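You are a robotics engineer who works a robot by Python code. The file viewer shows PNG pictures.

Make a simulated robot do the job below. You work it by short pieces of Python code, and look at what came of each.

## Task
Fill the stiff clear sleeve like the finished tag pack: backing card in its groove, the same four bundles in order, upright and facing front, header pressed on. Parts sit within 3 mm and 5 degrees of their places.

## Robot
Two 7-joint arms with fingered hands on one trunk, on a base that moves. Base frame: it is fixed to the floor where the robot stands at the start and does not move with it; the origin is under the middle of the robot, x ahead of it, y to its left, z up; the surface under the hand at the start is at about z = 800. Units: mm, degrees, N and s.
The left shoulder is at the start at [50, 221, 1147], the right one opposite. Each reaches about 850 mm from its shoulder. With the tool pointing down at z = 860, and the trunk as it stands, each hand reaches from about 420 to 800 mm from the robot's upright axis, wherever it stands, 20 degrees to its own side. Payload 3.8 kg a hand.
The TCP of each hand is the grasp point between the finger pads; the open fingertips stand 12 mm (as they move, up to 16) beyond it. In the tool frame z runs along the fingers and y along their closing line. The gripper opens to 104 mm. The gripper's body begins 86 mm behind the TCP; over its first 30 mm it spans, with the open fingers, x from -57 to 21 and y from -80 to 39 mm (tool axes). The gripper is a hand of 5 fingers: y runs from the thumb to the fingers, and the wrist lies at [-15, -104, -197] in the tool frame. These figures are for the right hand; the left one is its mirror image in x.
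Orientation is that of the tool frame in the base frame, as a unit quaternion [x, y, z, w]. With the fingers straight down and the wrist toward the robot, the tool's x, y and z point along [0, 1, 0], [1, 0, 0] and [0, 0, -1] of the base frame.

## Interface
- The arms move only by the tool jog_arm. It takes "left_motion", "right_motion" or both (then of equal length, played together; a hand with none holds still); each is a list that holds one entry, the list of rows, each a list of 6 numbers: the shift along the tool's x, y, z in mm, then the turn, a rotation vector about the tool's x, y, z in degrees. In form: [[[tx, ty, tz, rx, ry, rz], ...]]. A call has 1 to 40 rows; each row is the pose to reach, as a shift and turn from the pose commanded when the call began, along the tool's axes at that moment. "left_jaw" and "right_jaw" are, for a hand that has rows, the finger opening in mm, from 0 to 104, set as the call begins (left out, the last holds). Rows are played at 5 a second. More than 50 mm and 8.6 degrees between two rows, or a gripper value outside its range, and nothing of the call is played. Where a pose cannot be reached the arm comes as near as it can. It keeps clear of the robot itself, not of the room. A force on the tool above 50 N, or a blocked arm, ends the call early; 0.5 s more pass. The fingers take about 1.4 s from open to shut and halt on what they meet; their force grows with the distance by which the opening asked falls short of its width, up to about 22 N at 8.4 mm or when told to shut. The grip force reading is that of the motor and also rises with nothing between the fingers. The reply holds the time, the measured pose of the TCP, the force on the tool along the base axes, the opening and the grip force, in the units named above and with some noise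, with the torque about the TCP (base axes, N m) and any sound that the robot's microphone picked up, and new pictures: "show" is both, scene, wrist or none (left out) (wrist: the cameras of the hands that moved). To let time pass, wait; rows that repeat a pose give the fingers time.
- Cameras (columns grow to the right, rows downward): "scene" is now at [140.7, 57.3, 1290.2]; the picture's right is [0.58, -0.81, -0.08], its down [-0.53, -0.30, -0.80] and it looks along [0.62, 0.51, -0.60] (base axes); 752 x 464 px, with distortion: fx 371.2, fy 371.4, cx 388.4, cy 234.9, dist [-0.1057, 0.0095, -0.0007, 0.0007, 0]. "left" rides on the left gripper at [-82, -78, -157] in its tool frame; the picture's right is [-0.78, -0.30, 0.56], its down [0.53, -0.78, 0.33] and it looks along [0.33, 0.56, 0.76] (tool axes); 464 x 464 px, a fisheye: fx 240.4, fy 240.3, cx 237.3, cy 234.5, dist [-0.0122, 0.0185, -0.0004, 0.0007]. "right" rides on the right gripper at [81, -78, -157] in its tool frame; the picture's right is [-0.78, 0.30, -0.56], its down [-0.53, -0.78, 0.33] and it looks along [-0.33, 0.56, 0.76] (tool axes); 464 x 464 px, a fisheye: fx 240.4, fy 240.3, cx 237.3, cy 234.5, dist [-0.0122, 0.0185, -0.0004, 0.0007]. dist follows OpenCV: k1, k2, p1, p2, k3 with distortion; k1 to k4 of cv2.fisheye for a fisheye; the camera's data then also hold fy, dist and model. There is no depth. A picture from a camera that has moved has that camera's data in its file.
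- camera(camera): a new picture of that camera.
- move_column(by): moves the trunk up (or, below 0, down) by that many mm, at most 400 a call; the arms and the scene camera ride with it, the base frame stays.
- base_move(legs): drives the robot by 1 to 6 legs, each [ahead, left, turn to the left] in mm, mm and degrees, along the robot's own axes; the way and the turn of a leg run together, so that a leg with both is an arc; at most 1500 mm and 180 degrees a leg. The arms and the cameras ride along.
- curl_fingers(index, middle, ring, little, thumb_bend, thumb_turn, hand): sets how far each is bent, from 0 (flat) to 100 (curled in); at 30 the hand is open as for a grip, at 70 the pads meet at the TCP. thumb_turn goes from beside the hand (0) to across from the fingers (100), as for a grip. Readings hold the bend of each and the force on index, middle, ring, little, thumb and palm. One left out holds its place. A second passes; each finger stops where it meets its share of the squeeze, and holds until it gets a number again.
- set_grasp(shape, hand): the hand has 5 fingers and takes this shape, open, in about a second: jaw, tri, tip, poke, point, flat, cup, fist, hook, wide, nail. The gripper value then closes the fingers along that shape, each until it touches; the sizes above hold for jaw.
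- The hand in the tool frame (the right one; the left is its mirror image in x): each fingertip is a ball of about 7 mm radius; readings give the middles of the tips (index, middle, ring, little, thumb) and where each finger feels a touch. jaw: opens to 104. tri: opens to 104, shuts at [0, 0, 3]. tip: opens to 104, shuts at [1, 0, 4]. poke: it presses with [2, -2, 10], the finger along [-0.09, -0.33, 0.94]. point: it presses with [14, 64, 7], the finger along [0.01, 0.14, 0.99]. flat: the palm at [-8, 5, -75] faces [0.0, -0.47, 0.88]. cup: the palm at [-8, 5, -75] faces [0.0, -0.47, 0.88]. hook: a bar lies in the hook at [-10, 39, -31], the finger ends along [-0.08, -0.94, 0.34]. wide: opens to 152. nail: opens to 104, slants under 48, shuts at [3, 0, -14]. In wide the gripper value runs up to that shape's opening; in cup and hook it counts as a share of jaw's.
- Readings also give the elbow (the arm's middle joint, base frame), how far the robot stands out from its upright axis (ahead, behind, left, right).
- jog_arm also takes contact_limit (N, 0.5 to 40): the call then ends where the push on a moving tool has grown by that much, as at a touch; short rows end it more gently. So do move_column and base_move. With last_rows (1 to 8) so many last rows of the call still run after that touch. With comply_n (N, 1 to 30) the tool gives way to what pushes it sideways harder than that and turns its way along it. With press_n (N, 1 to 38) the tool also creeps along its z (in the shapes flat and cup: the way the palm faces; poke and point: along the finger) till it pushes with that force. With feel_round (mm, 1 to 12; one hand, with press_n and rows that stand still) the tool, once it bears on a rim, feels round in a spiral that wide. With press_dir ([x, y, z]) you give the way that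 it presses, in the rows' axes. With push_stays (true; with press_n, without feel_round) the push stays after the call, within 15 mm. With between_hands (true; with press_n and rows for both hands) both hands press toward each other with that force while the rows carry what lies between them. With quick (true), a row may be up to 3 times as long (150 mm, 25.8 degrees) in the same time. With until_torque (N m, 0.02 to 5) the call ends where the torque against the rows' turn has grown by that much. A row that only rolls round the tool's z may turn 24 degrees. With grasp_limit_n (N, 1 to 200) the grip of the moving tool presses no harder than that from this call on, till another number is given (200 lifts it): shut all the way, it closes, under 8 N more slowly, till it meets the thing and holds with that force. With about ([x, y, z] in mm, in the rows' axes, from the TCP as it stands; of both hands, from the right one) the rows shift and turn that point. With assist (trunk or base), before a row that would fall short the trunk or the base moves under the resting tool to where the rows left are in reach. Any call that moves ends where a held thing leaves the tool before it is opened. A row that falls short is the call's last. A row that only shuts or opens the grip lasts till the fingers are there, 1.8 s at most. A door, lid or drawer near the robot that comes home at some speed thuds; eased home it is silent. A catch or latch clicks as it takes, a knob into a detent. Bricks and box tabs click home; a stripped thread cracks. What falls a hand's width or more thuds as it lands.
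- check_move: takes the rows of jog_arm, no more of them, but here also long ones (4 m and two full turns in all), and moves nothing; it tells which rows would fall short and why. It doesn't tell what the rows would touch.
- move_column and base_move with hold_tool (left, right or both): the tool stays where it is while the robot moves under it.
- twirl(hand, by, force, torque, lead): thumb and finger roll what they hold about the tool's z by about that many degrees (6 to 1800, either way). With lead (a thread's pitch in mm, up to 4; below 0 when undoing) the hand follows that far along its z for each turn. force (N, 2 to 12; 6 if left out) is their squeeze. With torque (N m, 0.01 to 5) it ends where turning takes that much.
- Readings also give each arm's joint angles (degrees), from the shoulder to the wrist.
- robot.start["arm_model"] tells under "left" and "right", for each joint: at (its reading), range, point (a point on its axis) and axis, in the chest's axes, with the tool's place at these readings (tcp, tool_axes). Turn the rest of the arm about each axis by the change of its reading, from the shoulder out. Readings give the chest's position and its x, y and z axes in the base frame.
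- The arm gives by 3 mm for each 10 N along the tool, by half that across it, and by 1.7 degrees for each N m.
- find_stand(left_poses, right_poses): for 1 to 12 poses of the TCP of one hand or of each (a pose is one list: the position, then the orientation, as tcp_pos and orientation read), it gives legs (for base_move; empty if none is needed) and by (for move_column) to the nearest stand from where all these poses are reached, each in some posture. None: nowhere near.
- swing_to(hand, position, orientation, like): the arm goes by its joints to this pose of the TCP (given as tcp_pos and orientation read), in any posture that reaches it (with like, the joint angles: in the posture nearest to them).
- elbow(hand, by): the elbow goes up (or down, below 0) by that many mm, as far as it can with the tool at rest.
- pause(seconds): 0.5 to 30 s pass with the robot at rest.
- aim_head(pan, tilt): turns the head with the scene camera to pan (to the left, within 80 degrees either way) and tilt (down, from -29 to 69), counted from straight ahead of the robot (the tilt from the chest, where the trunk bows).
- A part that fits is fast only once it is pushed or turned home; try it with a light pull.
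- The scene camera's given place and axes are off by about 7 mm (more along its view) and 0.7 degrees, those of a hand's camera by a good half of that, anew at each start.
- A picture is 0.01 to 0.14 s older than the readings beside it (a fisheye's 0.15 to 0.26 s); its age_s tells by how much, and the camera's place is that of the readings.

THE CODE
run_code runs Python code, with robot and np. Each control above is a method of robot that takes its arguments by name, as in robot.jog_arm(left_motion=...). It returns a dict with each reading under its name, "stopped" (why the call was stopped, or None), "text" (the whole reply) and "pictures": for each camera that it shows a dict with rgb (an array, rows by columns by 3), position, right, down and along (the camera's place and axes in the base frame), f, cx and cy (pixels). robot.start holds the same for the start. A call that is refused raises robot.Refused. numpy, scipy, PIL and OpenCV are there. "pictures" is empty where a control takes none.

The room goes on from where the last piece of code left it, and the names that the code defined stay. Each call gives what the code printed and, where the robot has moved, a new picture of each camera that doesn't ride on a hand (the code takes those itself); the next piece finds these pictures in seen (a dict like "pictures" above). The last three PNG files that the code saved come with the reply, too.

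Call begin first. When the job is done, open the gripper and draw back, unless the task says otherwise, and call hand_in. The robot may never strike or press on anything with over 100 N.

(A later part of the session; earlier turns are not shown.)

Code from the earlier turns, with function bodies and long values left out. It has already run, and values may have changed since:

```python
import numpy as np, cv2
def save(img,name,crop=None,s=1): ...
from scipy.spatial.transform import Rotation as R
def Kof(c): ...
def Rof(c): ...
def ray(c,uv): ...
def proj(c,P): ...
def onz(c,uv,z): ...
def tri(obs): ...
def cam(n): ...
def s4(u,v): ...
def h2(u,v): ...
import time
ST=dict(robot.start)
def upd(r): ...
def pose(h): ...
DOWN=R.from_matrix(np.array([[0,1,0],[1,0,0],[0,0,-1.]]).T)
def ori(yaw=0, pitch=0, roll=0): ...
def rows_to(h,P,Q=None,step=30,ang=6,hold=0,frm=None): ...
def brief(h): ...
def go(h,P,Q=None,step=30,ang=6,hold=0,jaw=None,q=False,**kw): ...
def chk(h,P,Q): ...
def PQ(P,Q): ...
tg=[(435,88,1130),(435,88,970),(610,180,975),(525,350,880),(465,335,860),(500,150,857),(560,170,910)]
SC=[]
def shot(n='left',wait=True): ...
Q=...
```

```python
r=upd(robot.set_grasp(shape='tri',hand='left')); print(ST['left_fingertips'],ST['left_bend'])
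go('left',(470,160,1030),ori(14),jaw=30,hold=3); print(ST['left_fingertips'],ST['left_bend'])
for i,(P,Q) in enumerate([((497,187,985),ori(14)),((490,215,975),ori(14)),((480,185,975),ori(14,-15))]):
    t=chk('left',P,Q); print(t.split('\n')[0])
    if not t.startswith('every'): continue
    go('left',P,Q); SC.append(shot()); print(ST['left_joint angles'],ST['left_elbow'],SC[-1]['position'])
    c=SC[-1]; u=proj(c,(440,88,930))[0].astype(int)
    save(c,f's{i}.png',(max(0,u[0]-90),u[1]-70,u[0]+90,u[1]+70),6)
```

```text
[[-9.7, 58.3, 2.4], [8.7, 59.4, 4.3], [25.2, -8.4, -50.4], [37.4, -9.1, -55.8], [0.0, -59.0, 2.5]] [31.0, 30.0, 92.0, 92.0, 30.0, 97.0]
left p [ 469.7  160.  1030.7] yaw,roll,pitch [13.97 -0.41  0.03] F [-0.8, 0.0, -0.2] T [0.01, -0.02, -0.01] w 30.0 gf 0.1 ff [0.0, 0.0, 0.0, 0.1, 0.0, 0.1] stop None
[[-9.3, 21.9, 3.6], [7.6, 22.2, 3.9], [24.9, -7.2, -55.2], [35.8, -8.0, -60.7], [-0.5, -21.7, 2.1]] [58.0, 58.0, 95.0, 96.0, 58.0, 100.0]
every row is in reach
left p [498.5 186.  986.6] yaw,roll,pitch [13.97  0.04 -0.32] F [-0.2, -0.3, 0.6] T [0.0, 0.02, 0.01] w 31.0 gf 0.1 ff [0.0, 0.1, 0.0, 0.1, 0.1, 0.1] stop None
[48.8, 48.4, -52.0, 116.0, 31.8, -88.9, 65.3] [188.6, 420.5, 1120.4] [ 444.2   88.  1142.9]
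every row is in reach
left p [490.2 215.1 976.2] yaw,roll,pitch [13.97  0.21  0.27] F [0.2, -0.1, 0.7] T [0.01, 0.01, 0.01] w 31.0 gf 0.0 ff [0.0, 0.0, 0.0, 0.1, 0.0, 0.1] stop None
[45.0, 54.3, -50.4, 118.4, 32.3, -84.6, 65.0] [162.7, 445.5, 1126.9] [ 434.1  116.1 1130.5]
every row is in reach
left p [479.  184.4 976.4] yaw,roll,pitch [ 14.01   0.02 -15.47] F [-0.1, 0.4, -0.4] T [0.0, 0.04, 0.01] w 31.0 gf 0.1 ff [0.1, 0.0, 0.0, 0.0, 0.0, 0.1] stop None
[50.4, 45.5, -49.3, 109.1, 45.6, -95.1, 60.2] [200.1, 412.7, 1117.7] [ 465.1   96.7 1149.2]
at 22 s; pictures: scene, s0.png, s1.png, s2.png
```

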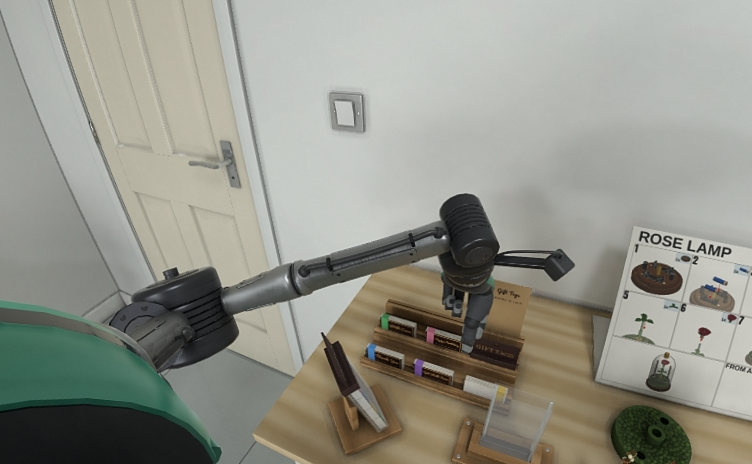

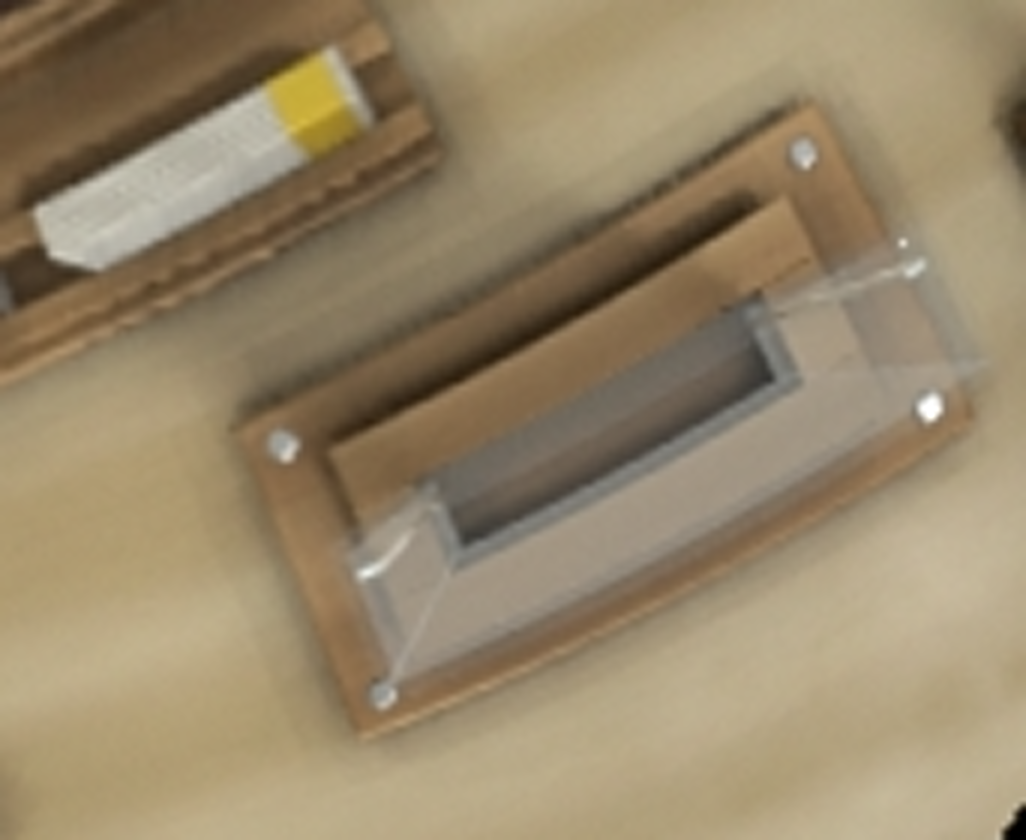

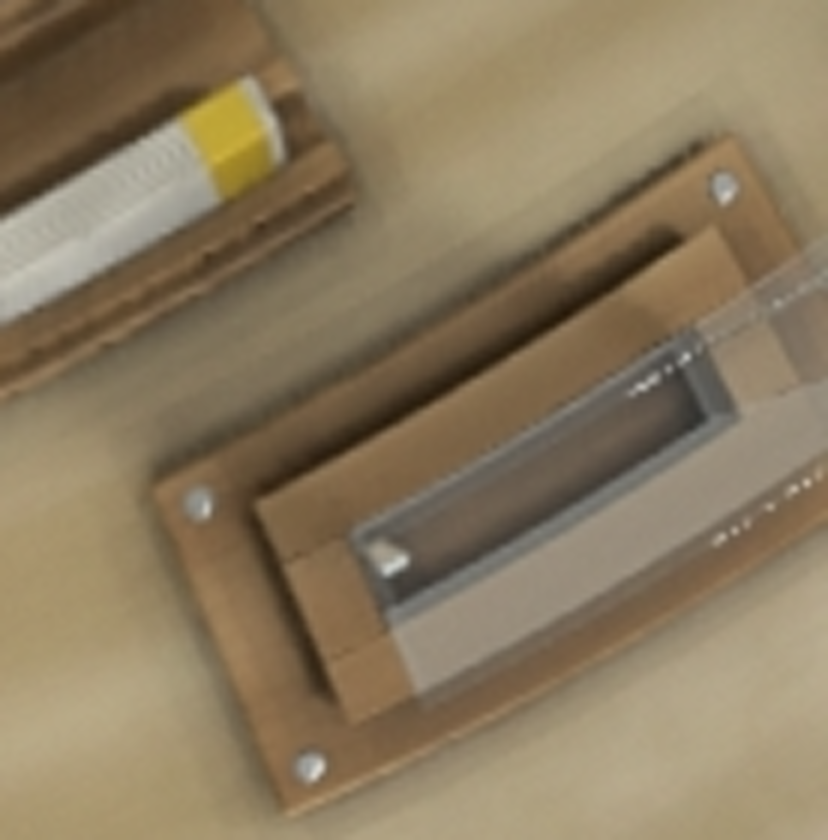

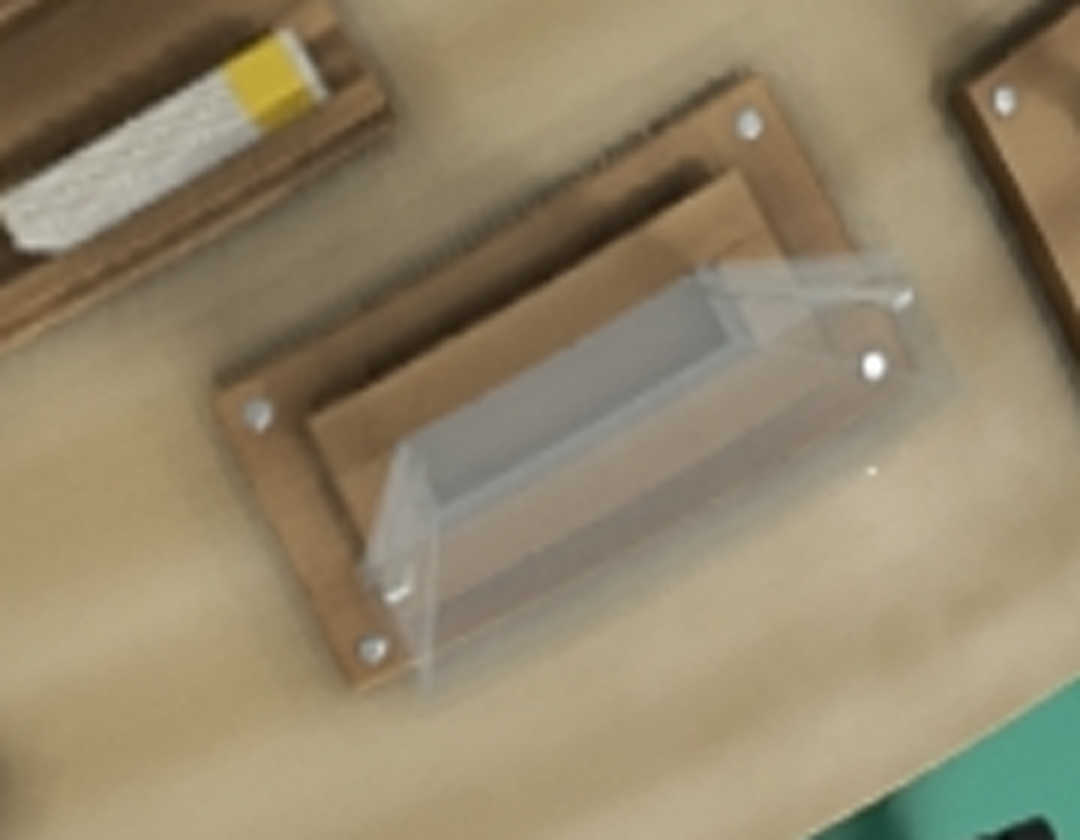

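```python
go('left',(480,185,1040),ori(14))
for i,(P,Q) in enumerate([((480,130,1030),ori(14,30)),((490,170,1030),ori(-15,15,-25)),((480,150,1030),ori(-15,30,-60))]):
    t=chk('left',P,Q); print(t.split('\n')[0])
    if not t.startswith('every'): continue
    go('left',P,Q); SC.append(shot()); print(ST['left_joint angles'],ST['left_elbow'],SC[-1]['position'])
    c=SC[-1]
    save(c,f's{i}.png',None,2)
```

```text
left p [ 479.4  185.9 1037.8] yaw,roll,pitch [13.97 -0.06  0.48] F [0.2, -0.6, 1.0] T [-0.02, 0.0, 0.02] w 31.0 gf 0.1 ff [0.0, 0.1, 0.1, 0.0, 0.0, 0.1] stop None
every row is in reach
left p [ 479.8  128.5 1030.1] yaw,roll,pitch [14.07  0.13 29.73] F [-0.5, -0.1, -1.4] T [0.02, 0.01, 0.01] w 31.0 gf 0.2 ff [0.0, 0.0, 0.0, 0.0, 0.0, 0.1] stop None
[48.6, 45.1, -67.6, 130.9, -7.1, -94.9, 80.5] [195.9, 408.1, 1101.5] [ 358.8   13.9 1127.4]
every row is in reach
left p [ 489.5  169.4 1030.1] yaw,roll,pitch [-14.93 -24.89  15.13] F [0.4, 0.3, -0.3] T [-0.02, 0.01, 0.0] w 31.0 gf 0.2 ff [0.0, 0.0, 0.1, 0.1, 0.0, 0.0] stop None
[48.9, 74.4, -56.8, 121.3, 59.2, -33.1, 50.7] [109.5, 496.4, 1191.9] [ 373.3  181.4 1182.9]
every row is in reach
left p [ 480.   151.4 1031.1] yaw,roll,pitch [-15.27 -60.11  29.9 ] F [0.0, 0.4, -0.2] T [-0.01, -0.03, -0.02] w 31.0 gf 0.1 ff [0.0, 0.1, 0.0, 0.0, 0.0, 0.0] stop None
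[5.6, 68.1, -26.2, 120.5, 28.9, -4.9, 93.1] [56.1, 487.6, 1132.3] [ 351.   230.8 1149.5]
at 30 s; pictures: scene, s0.png, s1.png, s2.png
```

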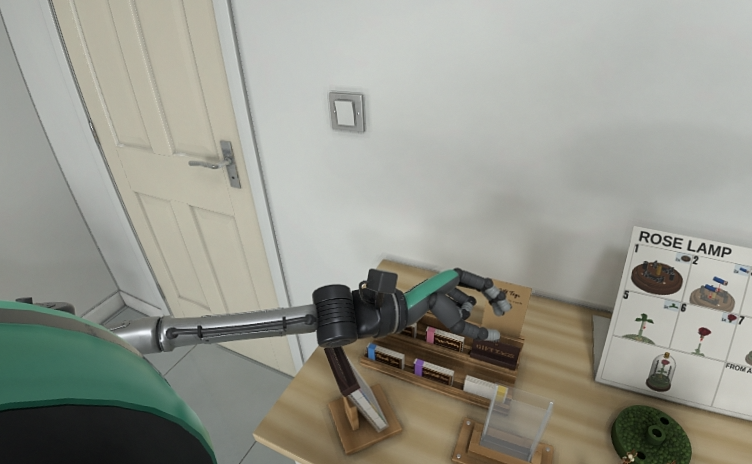

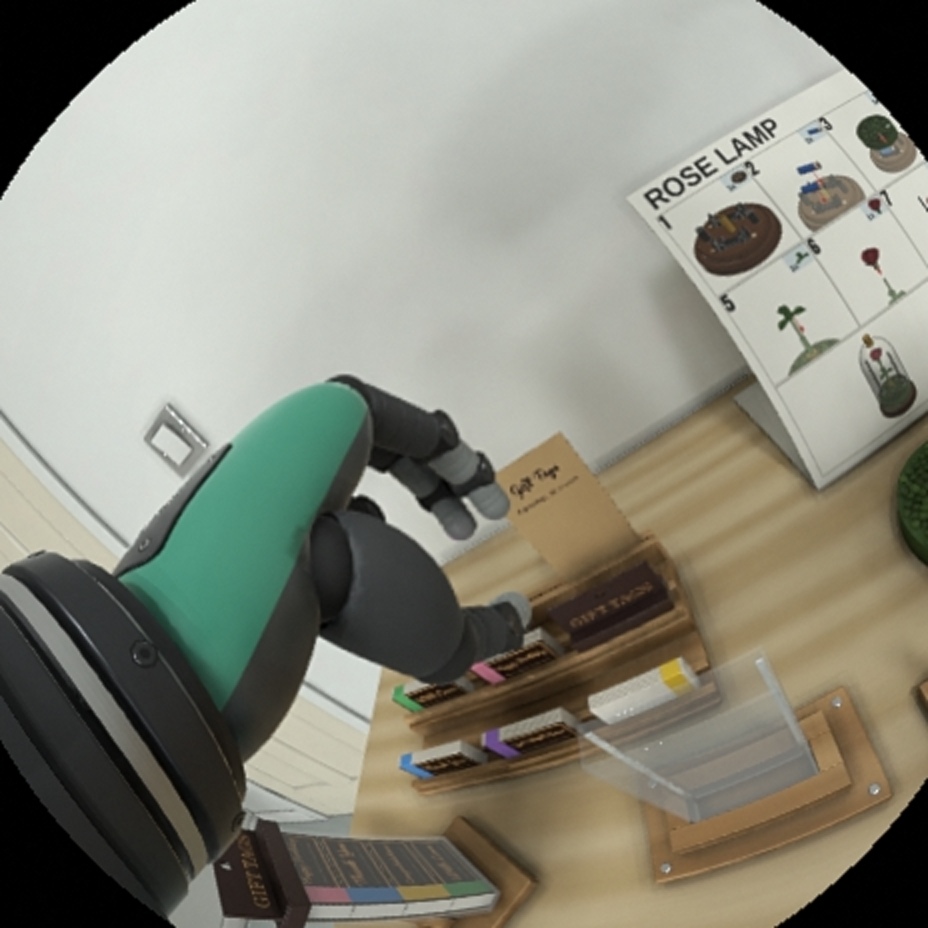

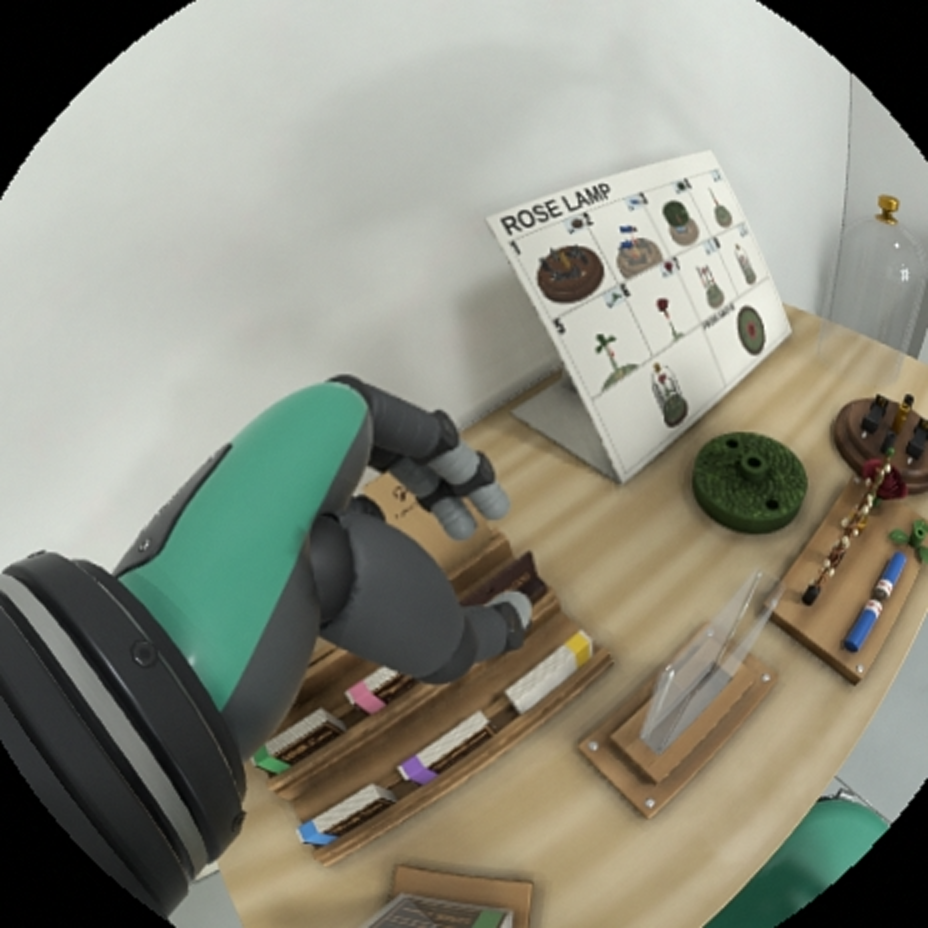

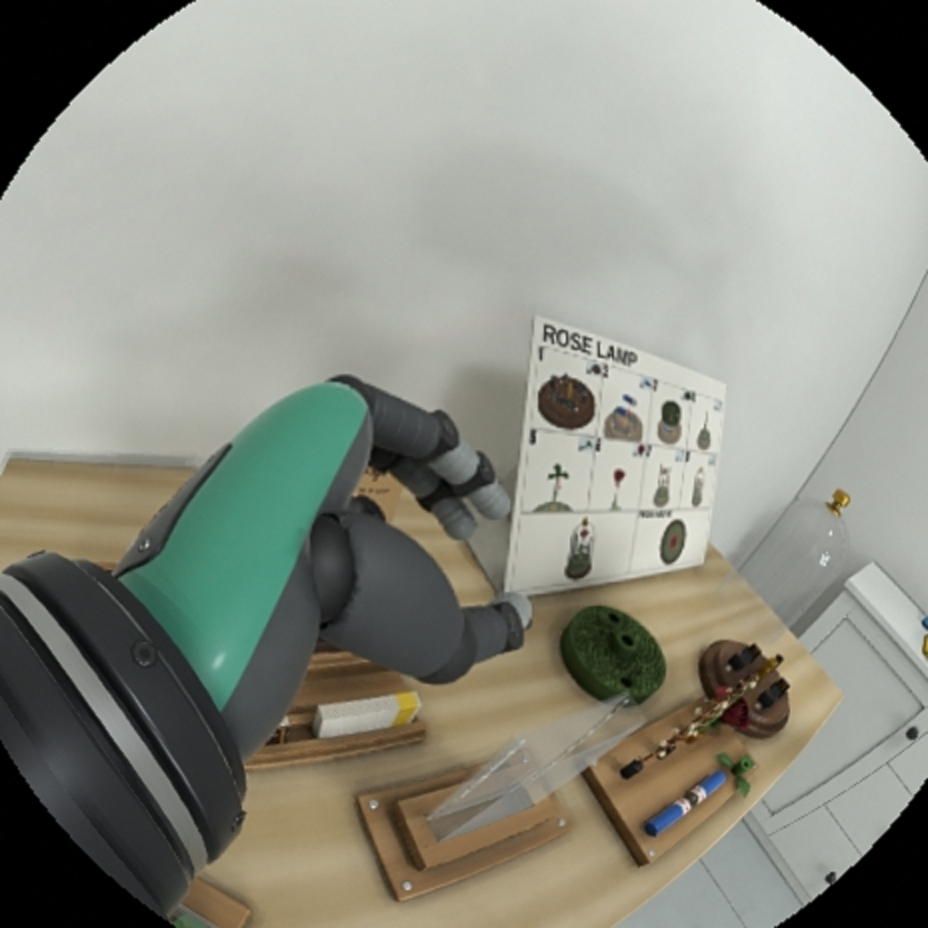

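```python
go('left',(500,220,1080),ori(14)); SC.append(shot())
def handmask():
    m=np.zeros((464,464),np.uint8); cv2.circle(m,(237,234),258,255,-1)
    poly=np.array([(0,265),(50,262),(110,205),(160,180),(195,185),(240,200),(262,240),(275,300),(295,350),(280,372),(225,355),(165,325),(130,385),(125,425),(100,464),(0,464)])
    cv2.fillPoly(m,[poly],0); return m
ML=handmask()
sift=cv2.SIFT_create(contrastThreshold=0.015)
def feats(c,mask):
    g=cv2.cvtColor(np.asarray(c['rgb']).astype(np.uint8),cv2.COLOR_RGB2GRAY)
    k,d=sift.detectAndCompute(g,mask)
    uv=np.array([x.pt for x in k])-0.25
    return uv,d,np.array([x.size for x in k])
def rays(c,uv):
    uv=np.atleast_2d(uv)
    if c['model']=='fisheye':
        x=(uv[:,0]-c['cx'])/c['f']; y=(uv[:,1]-c['cy'])/c['fy']; td=np.hypot(x,y)+1e-12; t=td;k=c['dist']
        for i in range(20): t=td/(1+k[0]*t**2+k[1]*t**4+k[2]*t**6+k[3]*t**8)
        d=np.stack([x/td*np.sin(t),y/td*np.sin(t),np.cos(t)],1)
    else:
        q=cv2.undistortPointsIter(uv[:,None,:].astype(float),Kof(c),np.array(c['dist'],float),None,None,(3,50,1e-9))[:,0]
        d=np.c_[q,np.ones(len(q))]; d/=np.linalg.norm(d,axis=1)[:,None]
    return d@Rof(c).T
F=[feats(c,ML) for c in SC]; print([len(f[0]) for f in F])
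def tracks(CS,F,thr=3.0):
    bf=cv2.BFMatcher(); par={}
    def find(a):
        while par.setdefault(a,a)!=a: a=par[a]
        return a
    for i in range(len(CS)):
        for j in range(i+1,len(CS)):
            ms=bf.knnMatch(F[i][1],F[j][1],k=2)
            ms=[m for m,n in ms if m.distance<0.7*n.distance]
            if not ms: continue
            a=np.array([m.queryIdx for m in ms]);b=np.array([m.trainIdx for m in ms])
            ra=rays(CS[i],F[i][0][a]);rb=rays(CS[j],F[j][0][b]);t=CS[j]['position']-CS[i]['position']
            n=np.cross(t,ra);n/=np.linalg.norm(n,axis=1)[:,None]
            e=np.abs((n*rb).sum(1))*240
            for x,y,ee in zip(a,b,e):
                if ee<thr: par[find((i,x))]=find((j,y))
    G={}
    for a in list(par): G.setdefault(find(a),[]).append(a)
    T=[]
    for g in G.values():
        d={}
        for i,x in g: d.setdefault(i,[]).append(F[i][0][x])
        if any(np.ptp(np.array(v),axis=0).max()>1 for v in d.values()): continue
        if len(d)<3: continue
        o=[(i,v[0]) for i,v in d.items()]
        P,e=tri([(CS[i],u) for i,u in o])
        if np.abs(e).max()<5 and 200<P[0]<1000 and 700<P[2]<1400 and abs(P[1])<800: T.append((P,o))
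    return T
T=tracks(SC,F); print(len(T),sum(len(t[1]) for t in T))
for c in SC[:3]:
    p_,q_=c['tcp']; print(q_.inv().apply(c['position']-p_), (q_.inv()*R.from_matrix(Rof(c))).as_rotvec(degrees=True))
```

```text
left p [ 501.   218.9 1080.8] yaw,roll,pitch [14.22 -0.16 -0.02] F [0.3, 0.5, 0.4] T [-0.01, 0.05, 0.0] w 31.0 gf 0.2 ff [0.0, 0.1, 0.1, 0.0, 0.0, 0.0] stop None
[417, 520, 449, 652, 756, 766, 612, 593, 623, 639, 714, 548, 572]
479 2180
[ -82.77  -77.47 -156.25] [ -38.33  -38.39 -143.53]
[ -80.49  -78.29 -157.26] [ -38.58  -38.54 -143.6 ]
[ -80.88  -78.25 -157.72] [ -38.51  -38.3  -143.69]
at 33 s; pictures: scene
```

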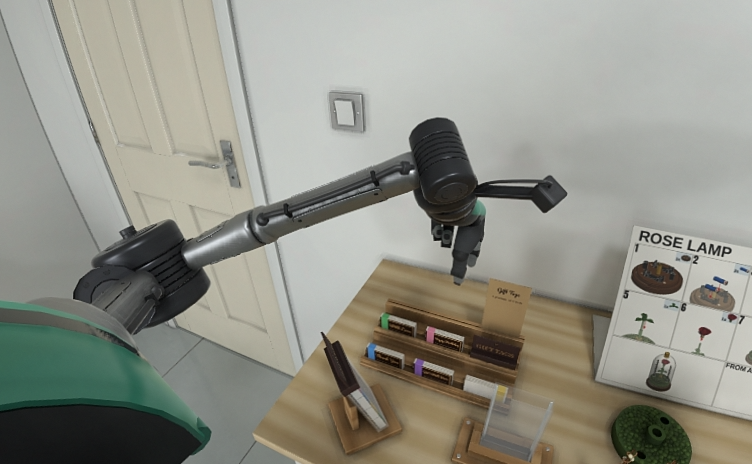

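```python
for i in range(6):
    r=robot.camera(camera='left'); c=r['pictures']['left']; print(c['position'],np.round(c['along'],4).tolist(), list(r.keys())[:6])
for i in range(6):
    upd(robot.pause(seconds=0.5)); print(ST['left_tcp_pos'],ST['left_orientation'],ST['left_ft_force'],ST['left_joint angles'],ST['robot x, y, heading'])
```

```text
[ 444.9  120.7 1236.1] [0.4553, 0.4587, -0.7631] ['stopped', 'text', 'taken', 'pictures']
[ 444.9  120.7 1236.1] [0.4553, 0.4587, -0.7631] ['stopped', 'text', 'taken', 'pictures']
[ 444.9  120.7 1236.1] [0.4553, 0.4587, -0.7631] ['stopped', 'text', 'taken', 'pictures']
[ 444.9  120.7 1236.1] [0.4553, 0.4587, -0.7631] ['stopped', 'text', 'taken', 'pictures']
[ 444.9  120.7 1236.1] [0.4553, 0.4587, -0.7631] ['stopped', 'text', 'taken', 'pictures']
[ 444.9  120.7 1236.1] [0.4553, 0.4587, -0.7631] ['stopped', 'text', 'taken', 'pictures']
[500.8, 218.9, 1080.8] [0.614, 0.789, -0.001, 0.001] [0.7, -0.2, -0.1] [60.8, 54.3, -49.1, 117.7, 45.6, -94.4, 61.6] [2.6, -2.5, 0.2]
[500.8, 219.0, 1080.8] [0.614, 0.789, -0.001, 0.001] [0.0, -0.7, -0.7] [60.8, 54.3, -49.1, 117.7, 45.6, -94.4, 61.6] [2.6, -2.5, 0.2]
[500.8, 218.9, 1080.8] [0.614, 0.789, -0.001, 0.001] [0.5, 0.1, -0.2] [60.8, 54.3, -49.1, 117.7, 45.6, -94.4, 61.6] [2.6, -2.5, 0.2]
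[500.8, 218.9, 1080.8] [0.614, 0.789, -0.001, 0.001] [-0.3, -0.3, -0.7] [60.8, 54.3, -49.1, 117.7, 45.6, -94.4, 61.6] [2.6, -2.5, 0.2]
[500.8, 218.9, 1080.8] [0.614, 0.789, -0.001, 0.001] [-0.6, 0.5, -0.2] [60.8, 54.3, -49.1, 117.7, 45.6, -94.4, 61.6] [2.6, -2.5, 0.2]
[500.8, 218.9, 1080.8] [0.614, 0.789, -0.001, 0.001] [-0.2, 0.5, 0.3] [60.8, 54.3, -49.1, 117.7, 45.6, -94.4, 61.6] [2.6, -2.5, 0.2]
at 36 s; pictures: scene
```

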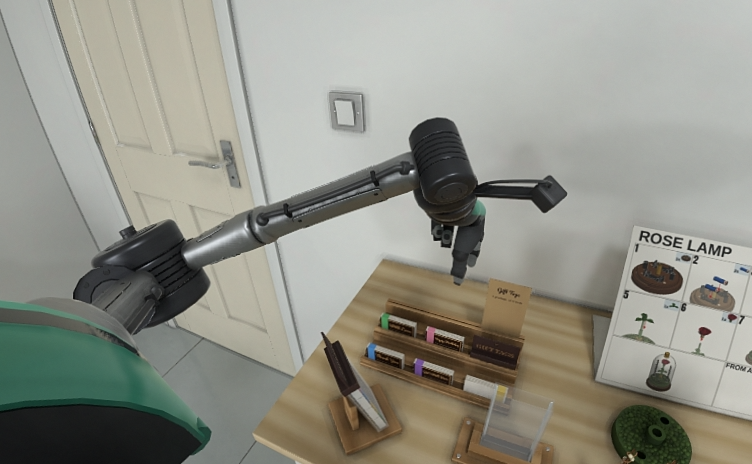

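```python
from scipy.optimize import least_squares
from scipy.sparse import lil_matrix
def adj(c,x,y=None):
    # x: mount offset in camera axes (t3, rot3 deg); y: per-picture perturbation (same form)
    if y is not None: x=x+y
    d=dict(c); M=Rof(c); d['position']=c['position']+M@x[:3]; M2=M@R.from_rotvec(np.radians(x[3:6])).as_matrix()
    d['right'],d['down'],d['along']=M2.T; return d
def BA(CS,T,sp=0.3,sr=0.05,x0=None):
    n=len(CS);m=len(T)
    ob=[([k for k,t in enumerate(T) for i,u in t[1] if i==j],np.array([u for t in T for i,u in t[1] if i==j])) for j in range(n)]
    def f(z):
        x=z[:6];Y=z[6:6+6*n].reshape(n,6);P=z[6+6*n:].reshape(m,3);o=[]
        for j in range(n):
            if len(ob[j][0]): o.append(((proj(adj(CS[j],x,Y[j]),P[ob[j][0]])-ob[j][1])/0.3).ravel())
        o.append((Y/np.array([sp]*3+[sr]*3)).ravel()); o.append(x/np.array([4,4,4,.5,.5,.5]))
        return np.concatenate(o)
    z=np.r_[np.zeros(6+6*n),np.array([t[0] for t in T]).ravel()]
    N=len(f(z));S=lil_matrix((N,len(z)),dtype=int);r=0
    for j in range(n):
        for k in ob[j][0]:
            S[r:r+2,:6]=1;S[r:r+2,6+6*j:12+6*j]=1;S[r:r+2,6+6*n+3*k:9+6*n+3*k]=1;r+=2
    nob=r
    for a in range(6*n): S[r,6+a]=1;r+=1
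    for a in range(6): S[r,a]=1;r+=1
    s=least_squares(f,z,jac_sparsity=S,loss='soft_l1',x_scale='jac',max_nfev=60,tr_options=dict(atol=1e-10,btol=1e-10,maxiter=2000))
    print('median px',np.median(np.abs(s.fun[:nob]))*.3,s.cost,s.nfev)
    return s.x[:6],s.x[6:6+6*n].reshape(n,6),s.x[6+6*n:].reshape(m,3)
t0=time.time()
XL,YL,PW=BA(SC,T); print(XL); print(YL); print(time.time()-t0)
```

```text
median px 0.10559734731066328 1970.1261746465802 31
[-5.23  0.29  6.01 -0.23  0.3  -0.16]
[[ 0.05 -0.04  0.46 -0.03 -0.09 -0.02]
 [-0.02 -0.03 -0.14 -0.01  0.07 -0.05]
 [ 0.73  0.27  0.01  0.03 -0.05 -0.01]
 [-0.19 -0.78  0.94  0.08 -0.03 -0.  ]
 [-0.01  0.37 -0.29  0.03  0.04  0.05]
 [ 0.26 -0.58  0.15 -0.07 -0.01 -0.  ]
 [-0.17  0.04 -0.15 -0.05  0.06  0.02]
 [ 0.22  0.57 -0.53 -0.06  0.   -0.02]
 [ 0.64  0.27  1.03  0.02  0.05  0.01]
 [-0.13  0.22 -0.03 -0.06 -0.01  0.01]
 [-0.36 -0.11  0.09  0.07 -0.05 -0.01]
 [-0.02 -0.28 -0.02 -0.    0.07  0.14]
 [-0.69 -0.26 -0.47  0.03 -0.02 -0.03]]
5.724953651428223
at 36 s; pictures: none, as the robot has not moved
```

```python
XL,YL,PW=BA(SC,T,0.7,0.12); print(XL)
CS=[adj(c,XL,y) for c,y in zip(SC,YL)]
A=[];B=[]
for c,c0 in zip(CS,SC):
    p_,q_=c['tcp']; A.append(np.r_[q_.inv().apply(c['position']-p_), (q_.inv()*R.from_matrix(Rof(c))).as_rotvec(degrees=True)])
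    c1=adj(c0,XL);B.append(np.r_[q_.inv().apply(c1['position']-p_), (q_.inv()*R.from_matrix(Rof(c1))).as_rotvec(degrees=True)])
A=np.array(A);B=np.array(B);print(A);print(A.mean(0),A.std(0));print(B.mean(0),B.std(0)); print(YL.std(0))
c=CS[-1];p_,q_=c['tcp']
img=cv2.resize(np.asarray(c['rgb']).astype(np.uint8),None,fx=8,fy=8,interpolation=cv2.INTER_CUBIC)
for t in c['ST']['left_fingertips']:
    P=p_+q_.apply(t);u=proj(c,P)[0];rr=7/np.linalg.norm(P-c['position'])*240
    cv2.circle(img,tuple(((u+.5)*8).astype(int)),int(rr*8),(255,0,0),1)
save(img,'a.png',(180*8,200*8,310*8,340*8))
```

```text
median px 0.10461331878531155 1940.4270908719452 40
[-4.82  0.34  5.64 -0.25  0.25 -0.21]
[[ -76.91  -73.02 -154.14  -38.24  -38.09 -143.92]
 [ -74.63  -74.14 -155.75  -38.21  -38.26 -144.03]
 [ -75.47  -74.69 -155.3   -38.39  -38.1  -144.02]
 [ -75.11  -73.99 -154.95  -38.23  -38.27 -143.96]
 [ -75.99  -71.91 -154.08  -38.27  -38.32 -143.96]
 [ -76.03  -73.94 -155.91  -38.15  -38.18 -143.98]
 [ -76.06  -72.52 -154.71  -38.35  -38.08 -144.04]
 [ -76.17  -74.85 -155.02  -38.38  -38.27 -143.99]
 [ -75.76  -74.9  -154.34  -38.09  -38.44 -143.96]
 [ -75.79  -73.6  -154.98  -38.36  -38.15 -143.98]
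 [ -75.44  -73.24 -154.78  -38.38  -38.27 -143.74]
 [ -76.03  -72.8  -154.13  -38.22  -38.03 -143.75]
 [ -75.71  -74.09 -154.25  -38.39  -38.08 -143.9 ]]
[ -75.78  -73.67 -154.8   -38.28  -38.2  -143.94] [0.53 0.89 0.58 0.1  0.12 0.09]
[ -75.76  -73.73 -154.83  -38.28  -38.2  -143.95] [0.59 0.97 0.79 0.11 0.12 0.07]
[0.43 0.53 0.48 0.06 0.07 0.06]
at 36 s; pictures: a.png
```

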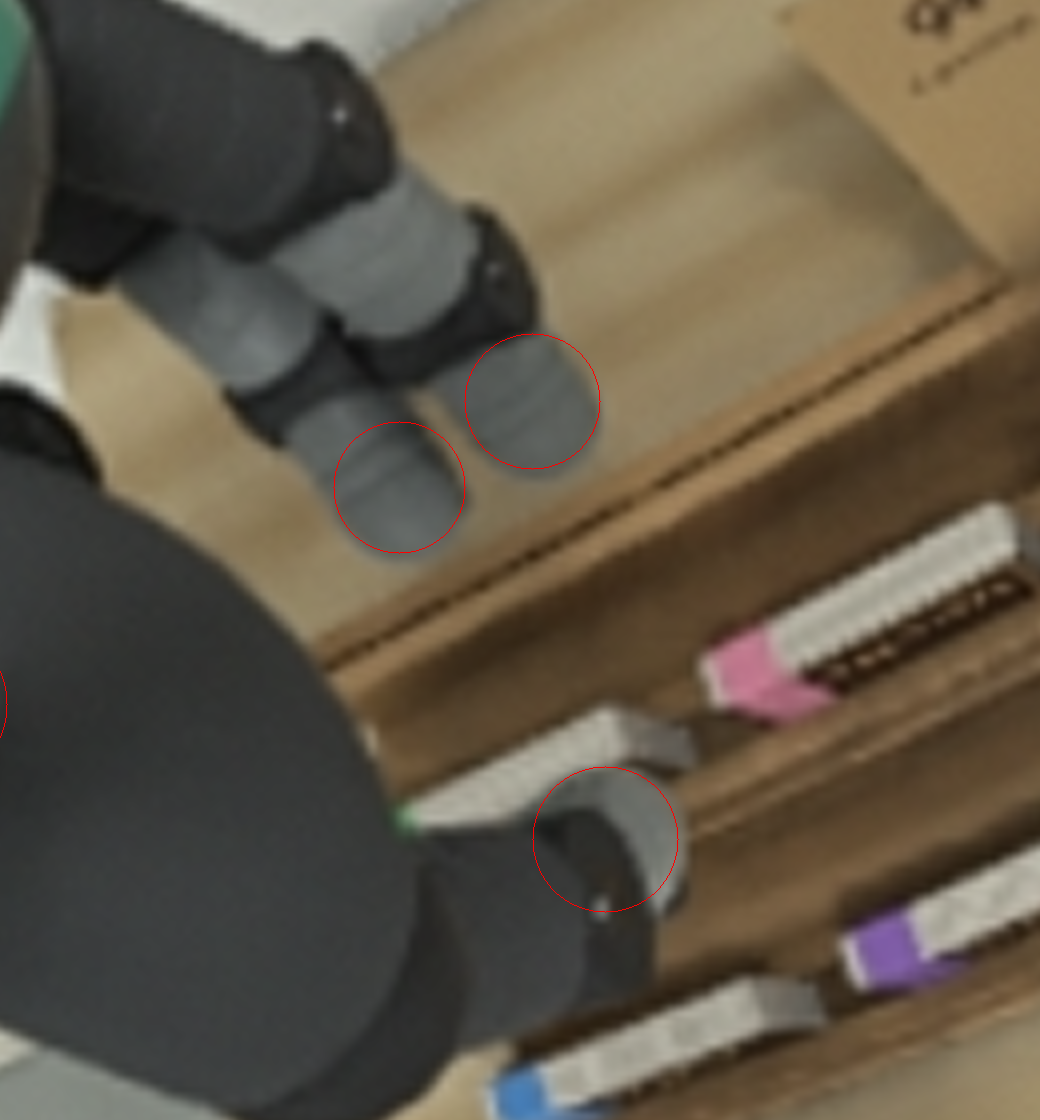

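```python
TH=14.0
def W(a,b,z):
    t=np.radians(TH); a,b,z=np.broadcast_arrays(a,b,z)
    return np.stack([a*np.cos(t)-b*np.sin(t),a*np.sin(t)+b*np.cos(t),z],-1).astype(float)
def AB(P):
    t=np.radians(TH);P=np.array(P,float)
    return np.stack([P[...,0]*np.cos(t)+P[...,1]*np.sin(t),-P[...,0]*np.sin(t)+P[...,1]*np.cos(t),P[...,2]],-1)
def sample(c,P):
    uv=proj(c,P.reshape(-1,3)).astype(np.float32).reshape(P.shape[:-1]+(2,))
    return cv2.remap(np.asarray(c['rgb']).astype(np.float32),uv[...,0],uv[...,1],cv2.INTER_CUBIC).clip(0,255).astype(np.uint8)
def ortho(c,axis,val,r1,r2,s=6,tick=10,gain=1,Wf=None):
    # axis 'z': vertical=a(up), horizontal=b(left+) ; axis 'a': vertical=z, horiz=b(left+) ; axis 'b': vertical=z, horiz=a (left+ i.e. seen from the left side)
    Wf=Wf or W
    v=r1[1]-(np.arange(int((r1[1]-r1[0])*s))+.5)/s; h=r2[1]-(np.arange(int((r2[1]-r2[0])*s))+.5)/s
    H,V=np.meshgrid(h,v)
    P={'z':lambda:Wf(V,H,val),'a':lambda:Wf(val,H,V),'b':lambda:Wf(H,val,V)}[axis]()
    im=sample(c,P)
    if gain!=1: m=im.mean((0,1)); im=((im-m)*gain+140).clip(0,255).astype(np.uint8)
    im=np.ascontiguousarray(im)
    for t in np.arange(np.ceil(r1[0]/tick)*tick,r1[1],tick):
        y=int((r1[1]-t)*s); cv2.line(im,(0,y),(10,y),(255,255,0),1); cv2.putText(im,'%d'%t,(11,y+4),0,0.4,(255,255,0),1)
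        for t2 in np.arange(np.ceil(r2[0]/tick)*tick,r2[1],tick):
            x=int((r2[1]-t2)*s); cv2.circle(im,(x,y),1,(0,255,255),-1)
    for t in np.arange(np.ceil(r2[0]/tick)*tick,r2[1],tick):
        x=int((r2[1]-t)*s); cv2.line(im,(x,0),(x,10),(255,255,0),1); cv2.putText(im,'%d'%t,(x-12,22),0,0.4,(255,255,0),1)
    return im
def grid(ims,nc):
    while len(ims)%nc: ims=ims+[np.zeros_like(ims[0])]
    return np.vstack([np.hstack(ims[i:i+nc]) for i in range(0,len(ims),nc)])
for i,c in enumerate(CS): print(i,AB(c['position']))
save(grid([ortho(CS[i],'z',810,(400,510),(-100,60),4) for i in (3,4,6,7,9,11)],2),'a.png')
save(grid([ortho(CS[i],'z',955,(420,480),(-75,35),6,gain=1.6) for i in (3,4,6,7,8,9,10,11)],2),'b.png')
```

```text
0 [ 522.15  164.76 1221.95]
1 [ 499.55   69.92 1226.07]
2 [ 568.94   90.19 1224.48]
3 [ 441.9    -0.19 1214.59]
4 [ 389.15  -67.   1185.84]
5 [ 369.9  -123.73 1183.75]
6 [ 456.59  -16.1  1141.39]
7 [ 452.78   13.45 1128.89]
8 [ 478.16  -12.79 1145.06]
9 [ 355.91  -67.3  1128.15]
10 [ 413.01   88.12 1179.94]
11 [ 402.77  139.93 1145.46]
12 [ 465.21   15.57 1235.29]
at 36 s; pictures: a.png, b.png
```

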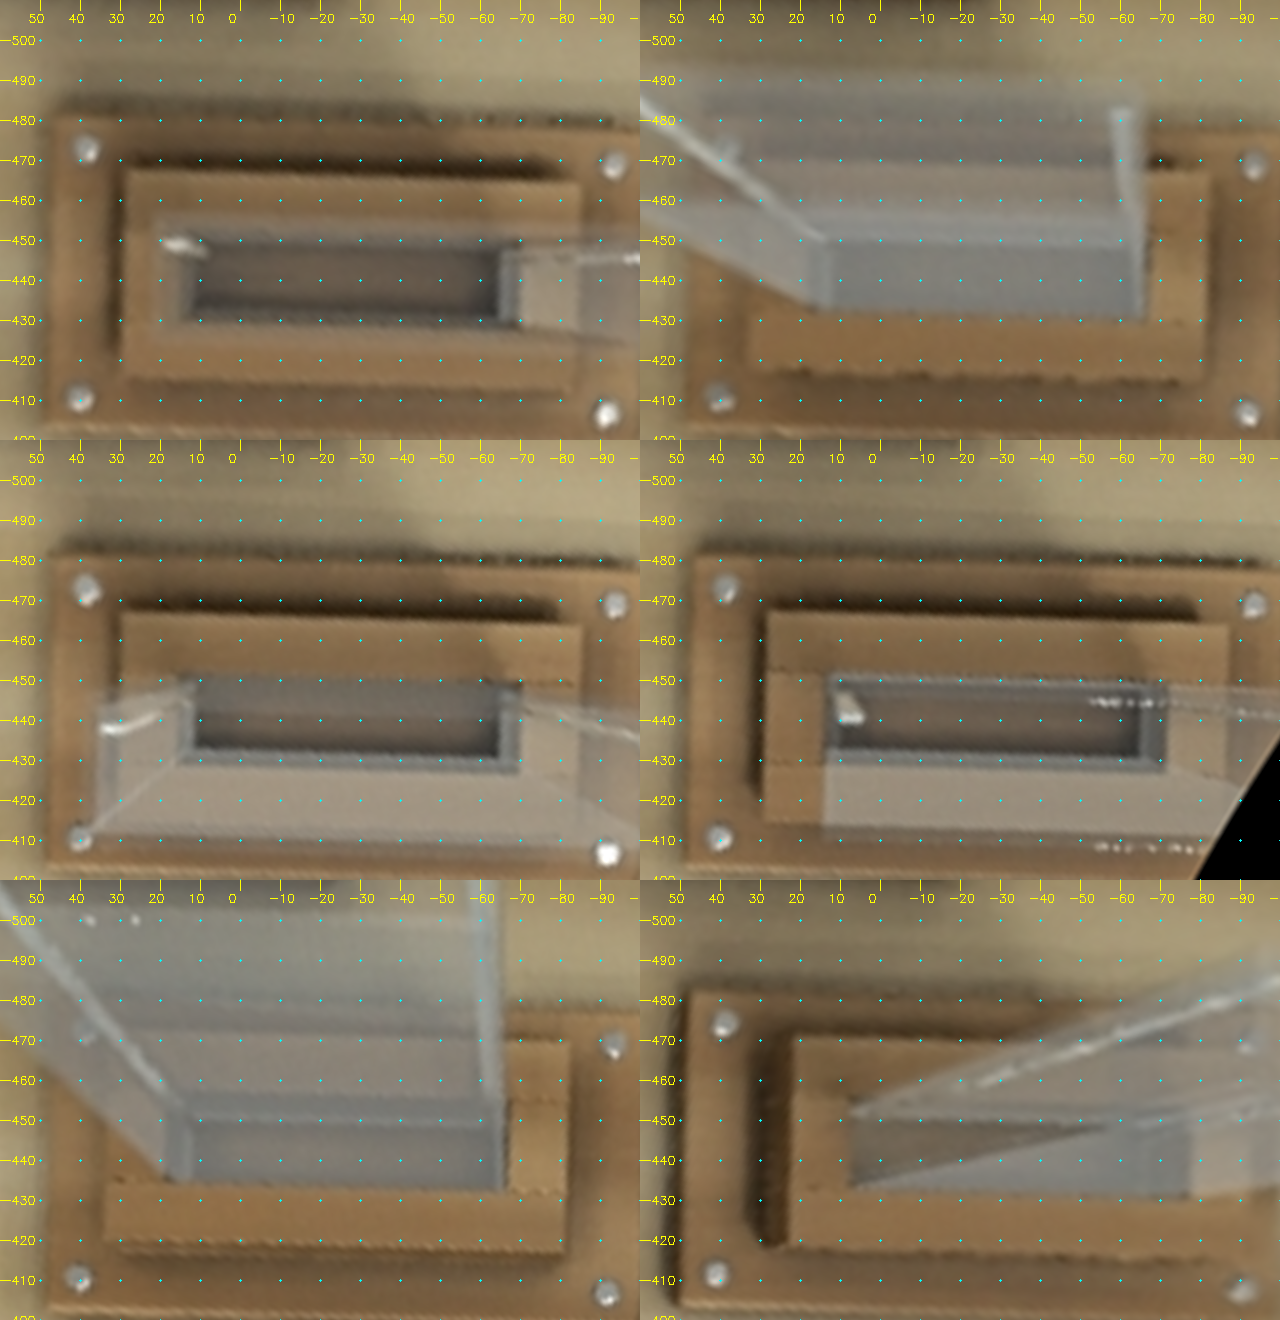

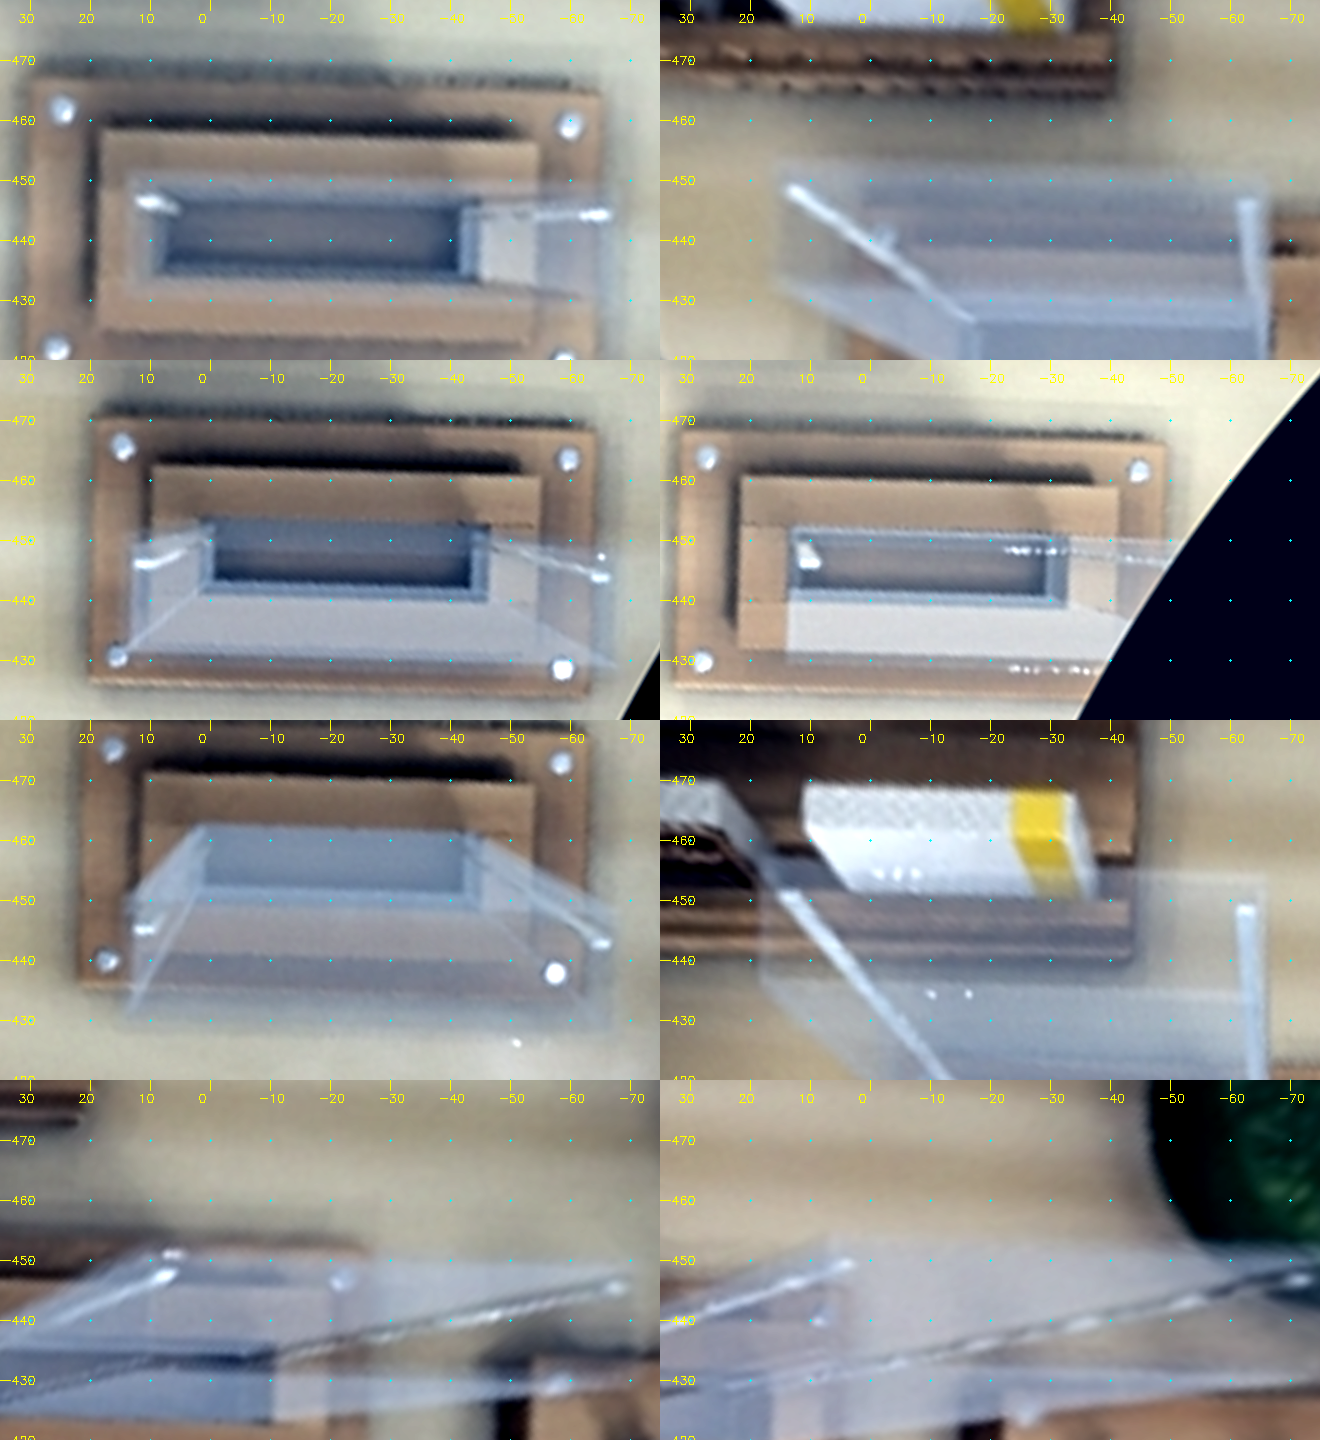

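```python
TH=12.3
print(AB(R.from_euler('z',14,degrees=True).apply([440,-27,0])))
save(grid([ortho(CS[i],'z',962.5,(425,460),(-62,35),7,gain=2) for i in (3,4,5,6,7,8,9,10,11,12)],2),'a.png')
save(grid([ortho(CS[i],'z',852,(490,570),(-40,290),4) for i in (0,1,2,12)],1),'b.png')
save(grid([ortho(CS[i],'z',876,(550,630),(-40,290),4) for i in (0,1,2,12)],1),'c.png')
```

```text
[440.61 -13.93   0.  ]
at 36 s; pictures: a.png, b.png, c.png
```

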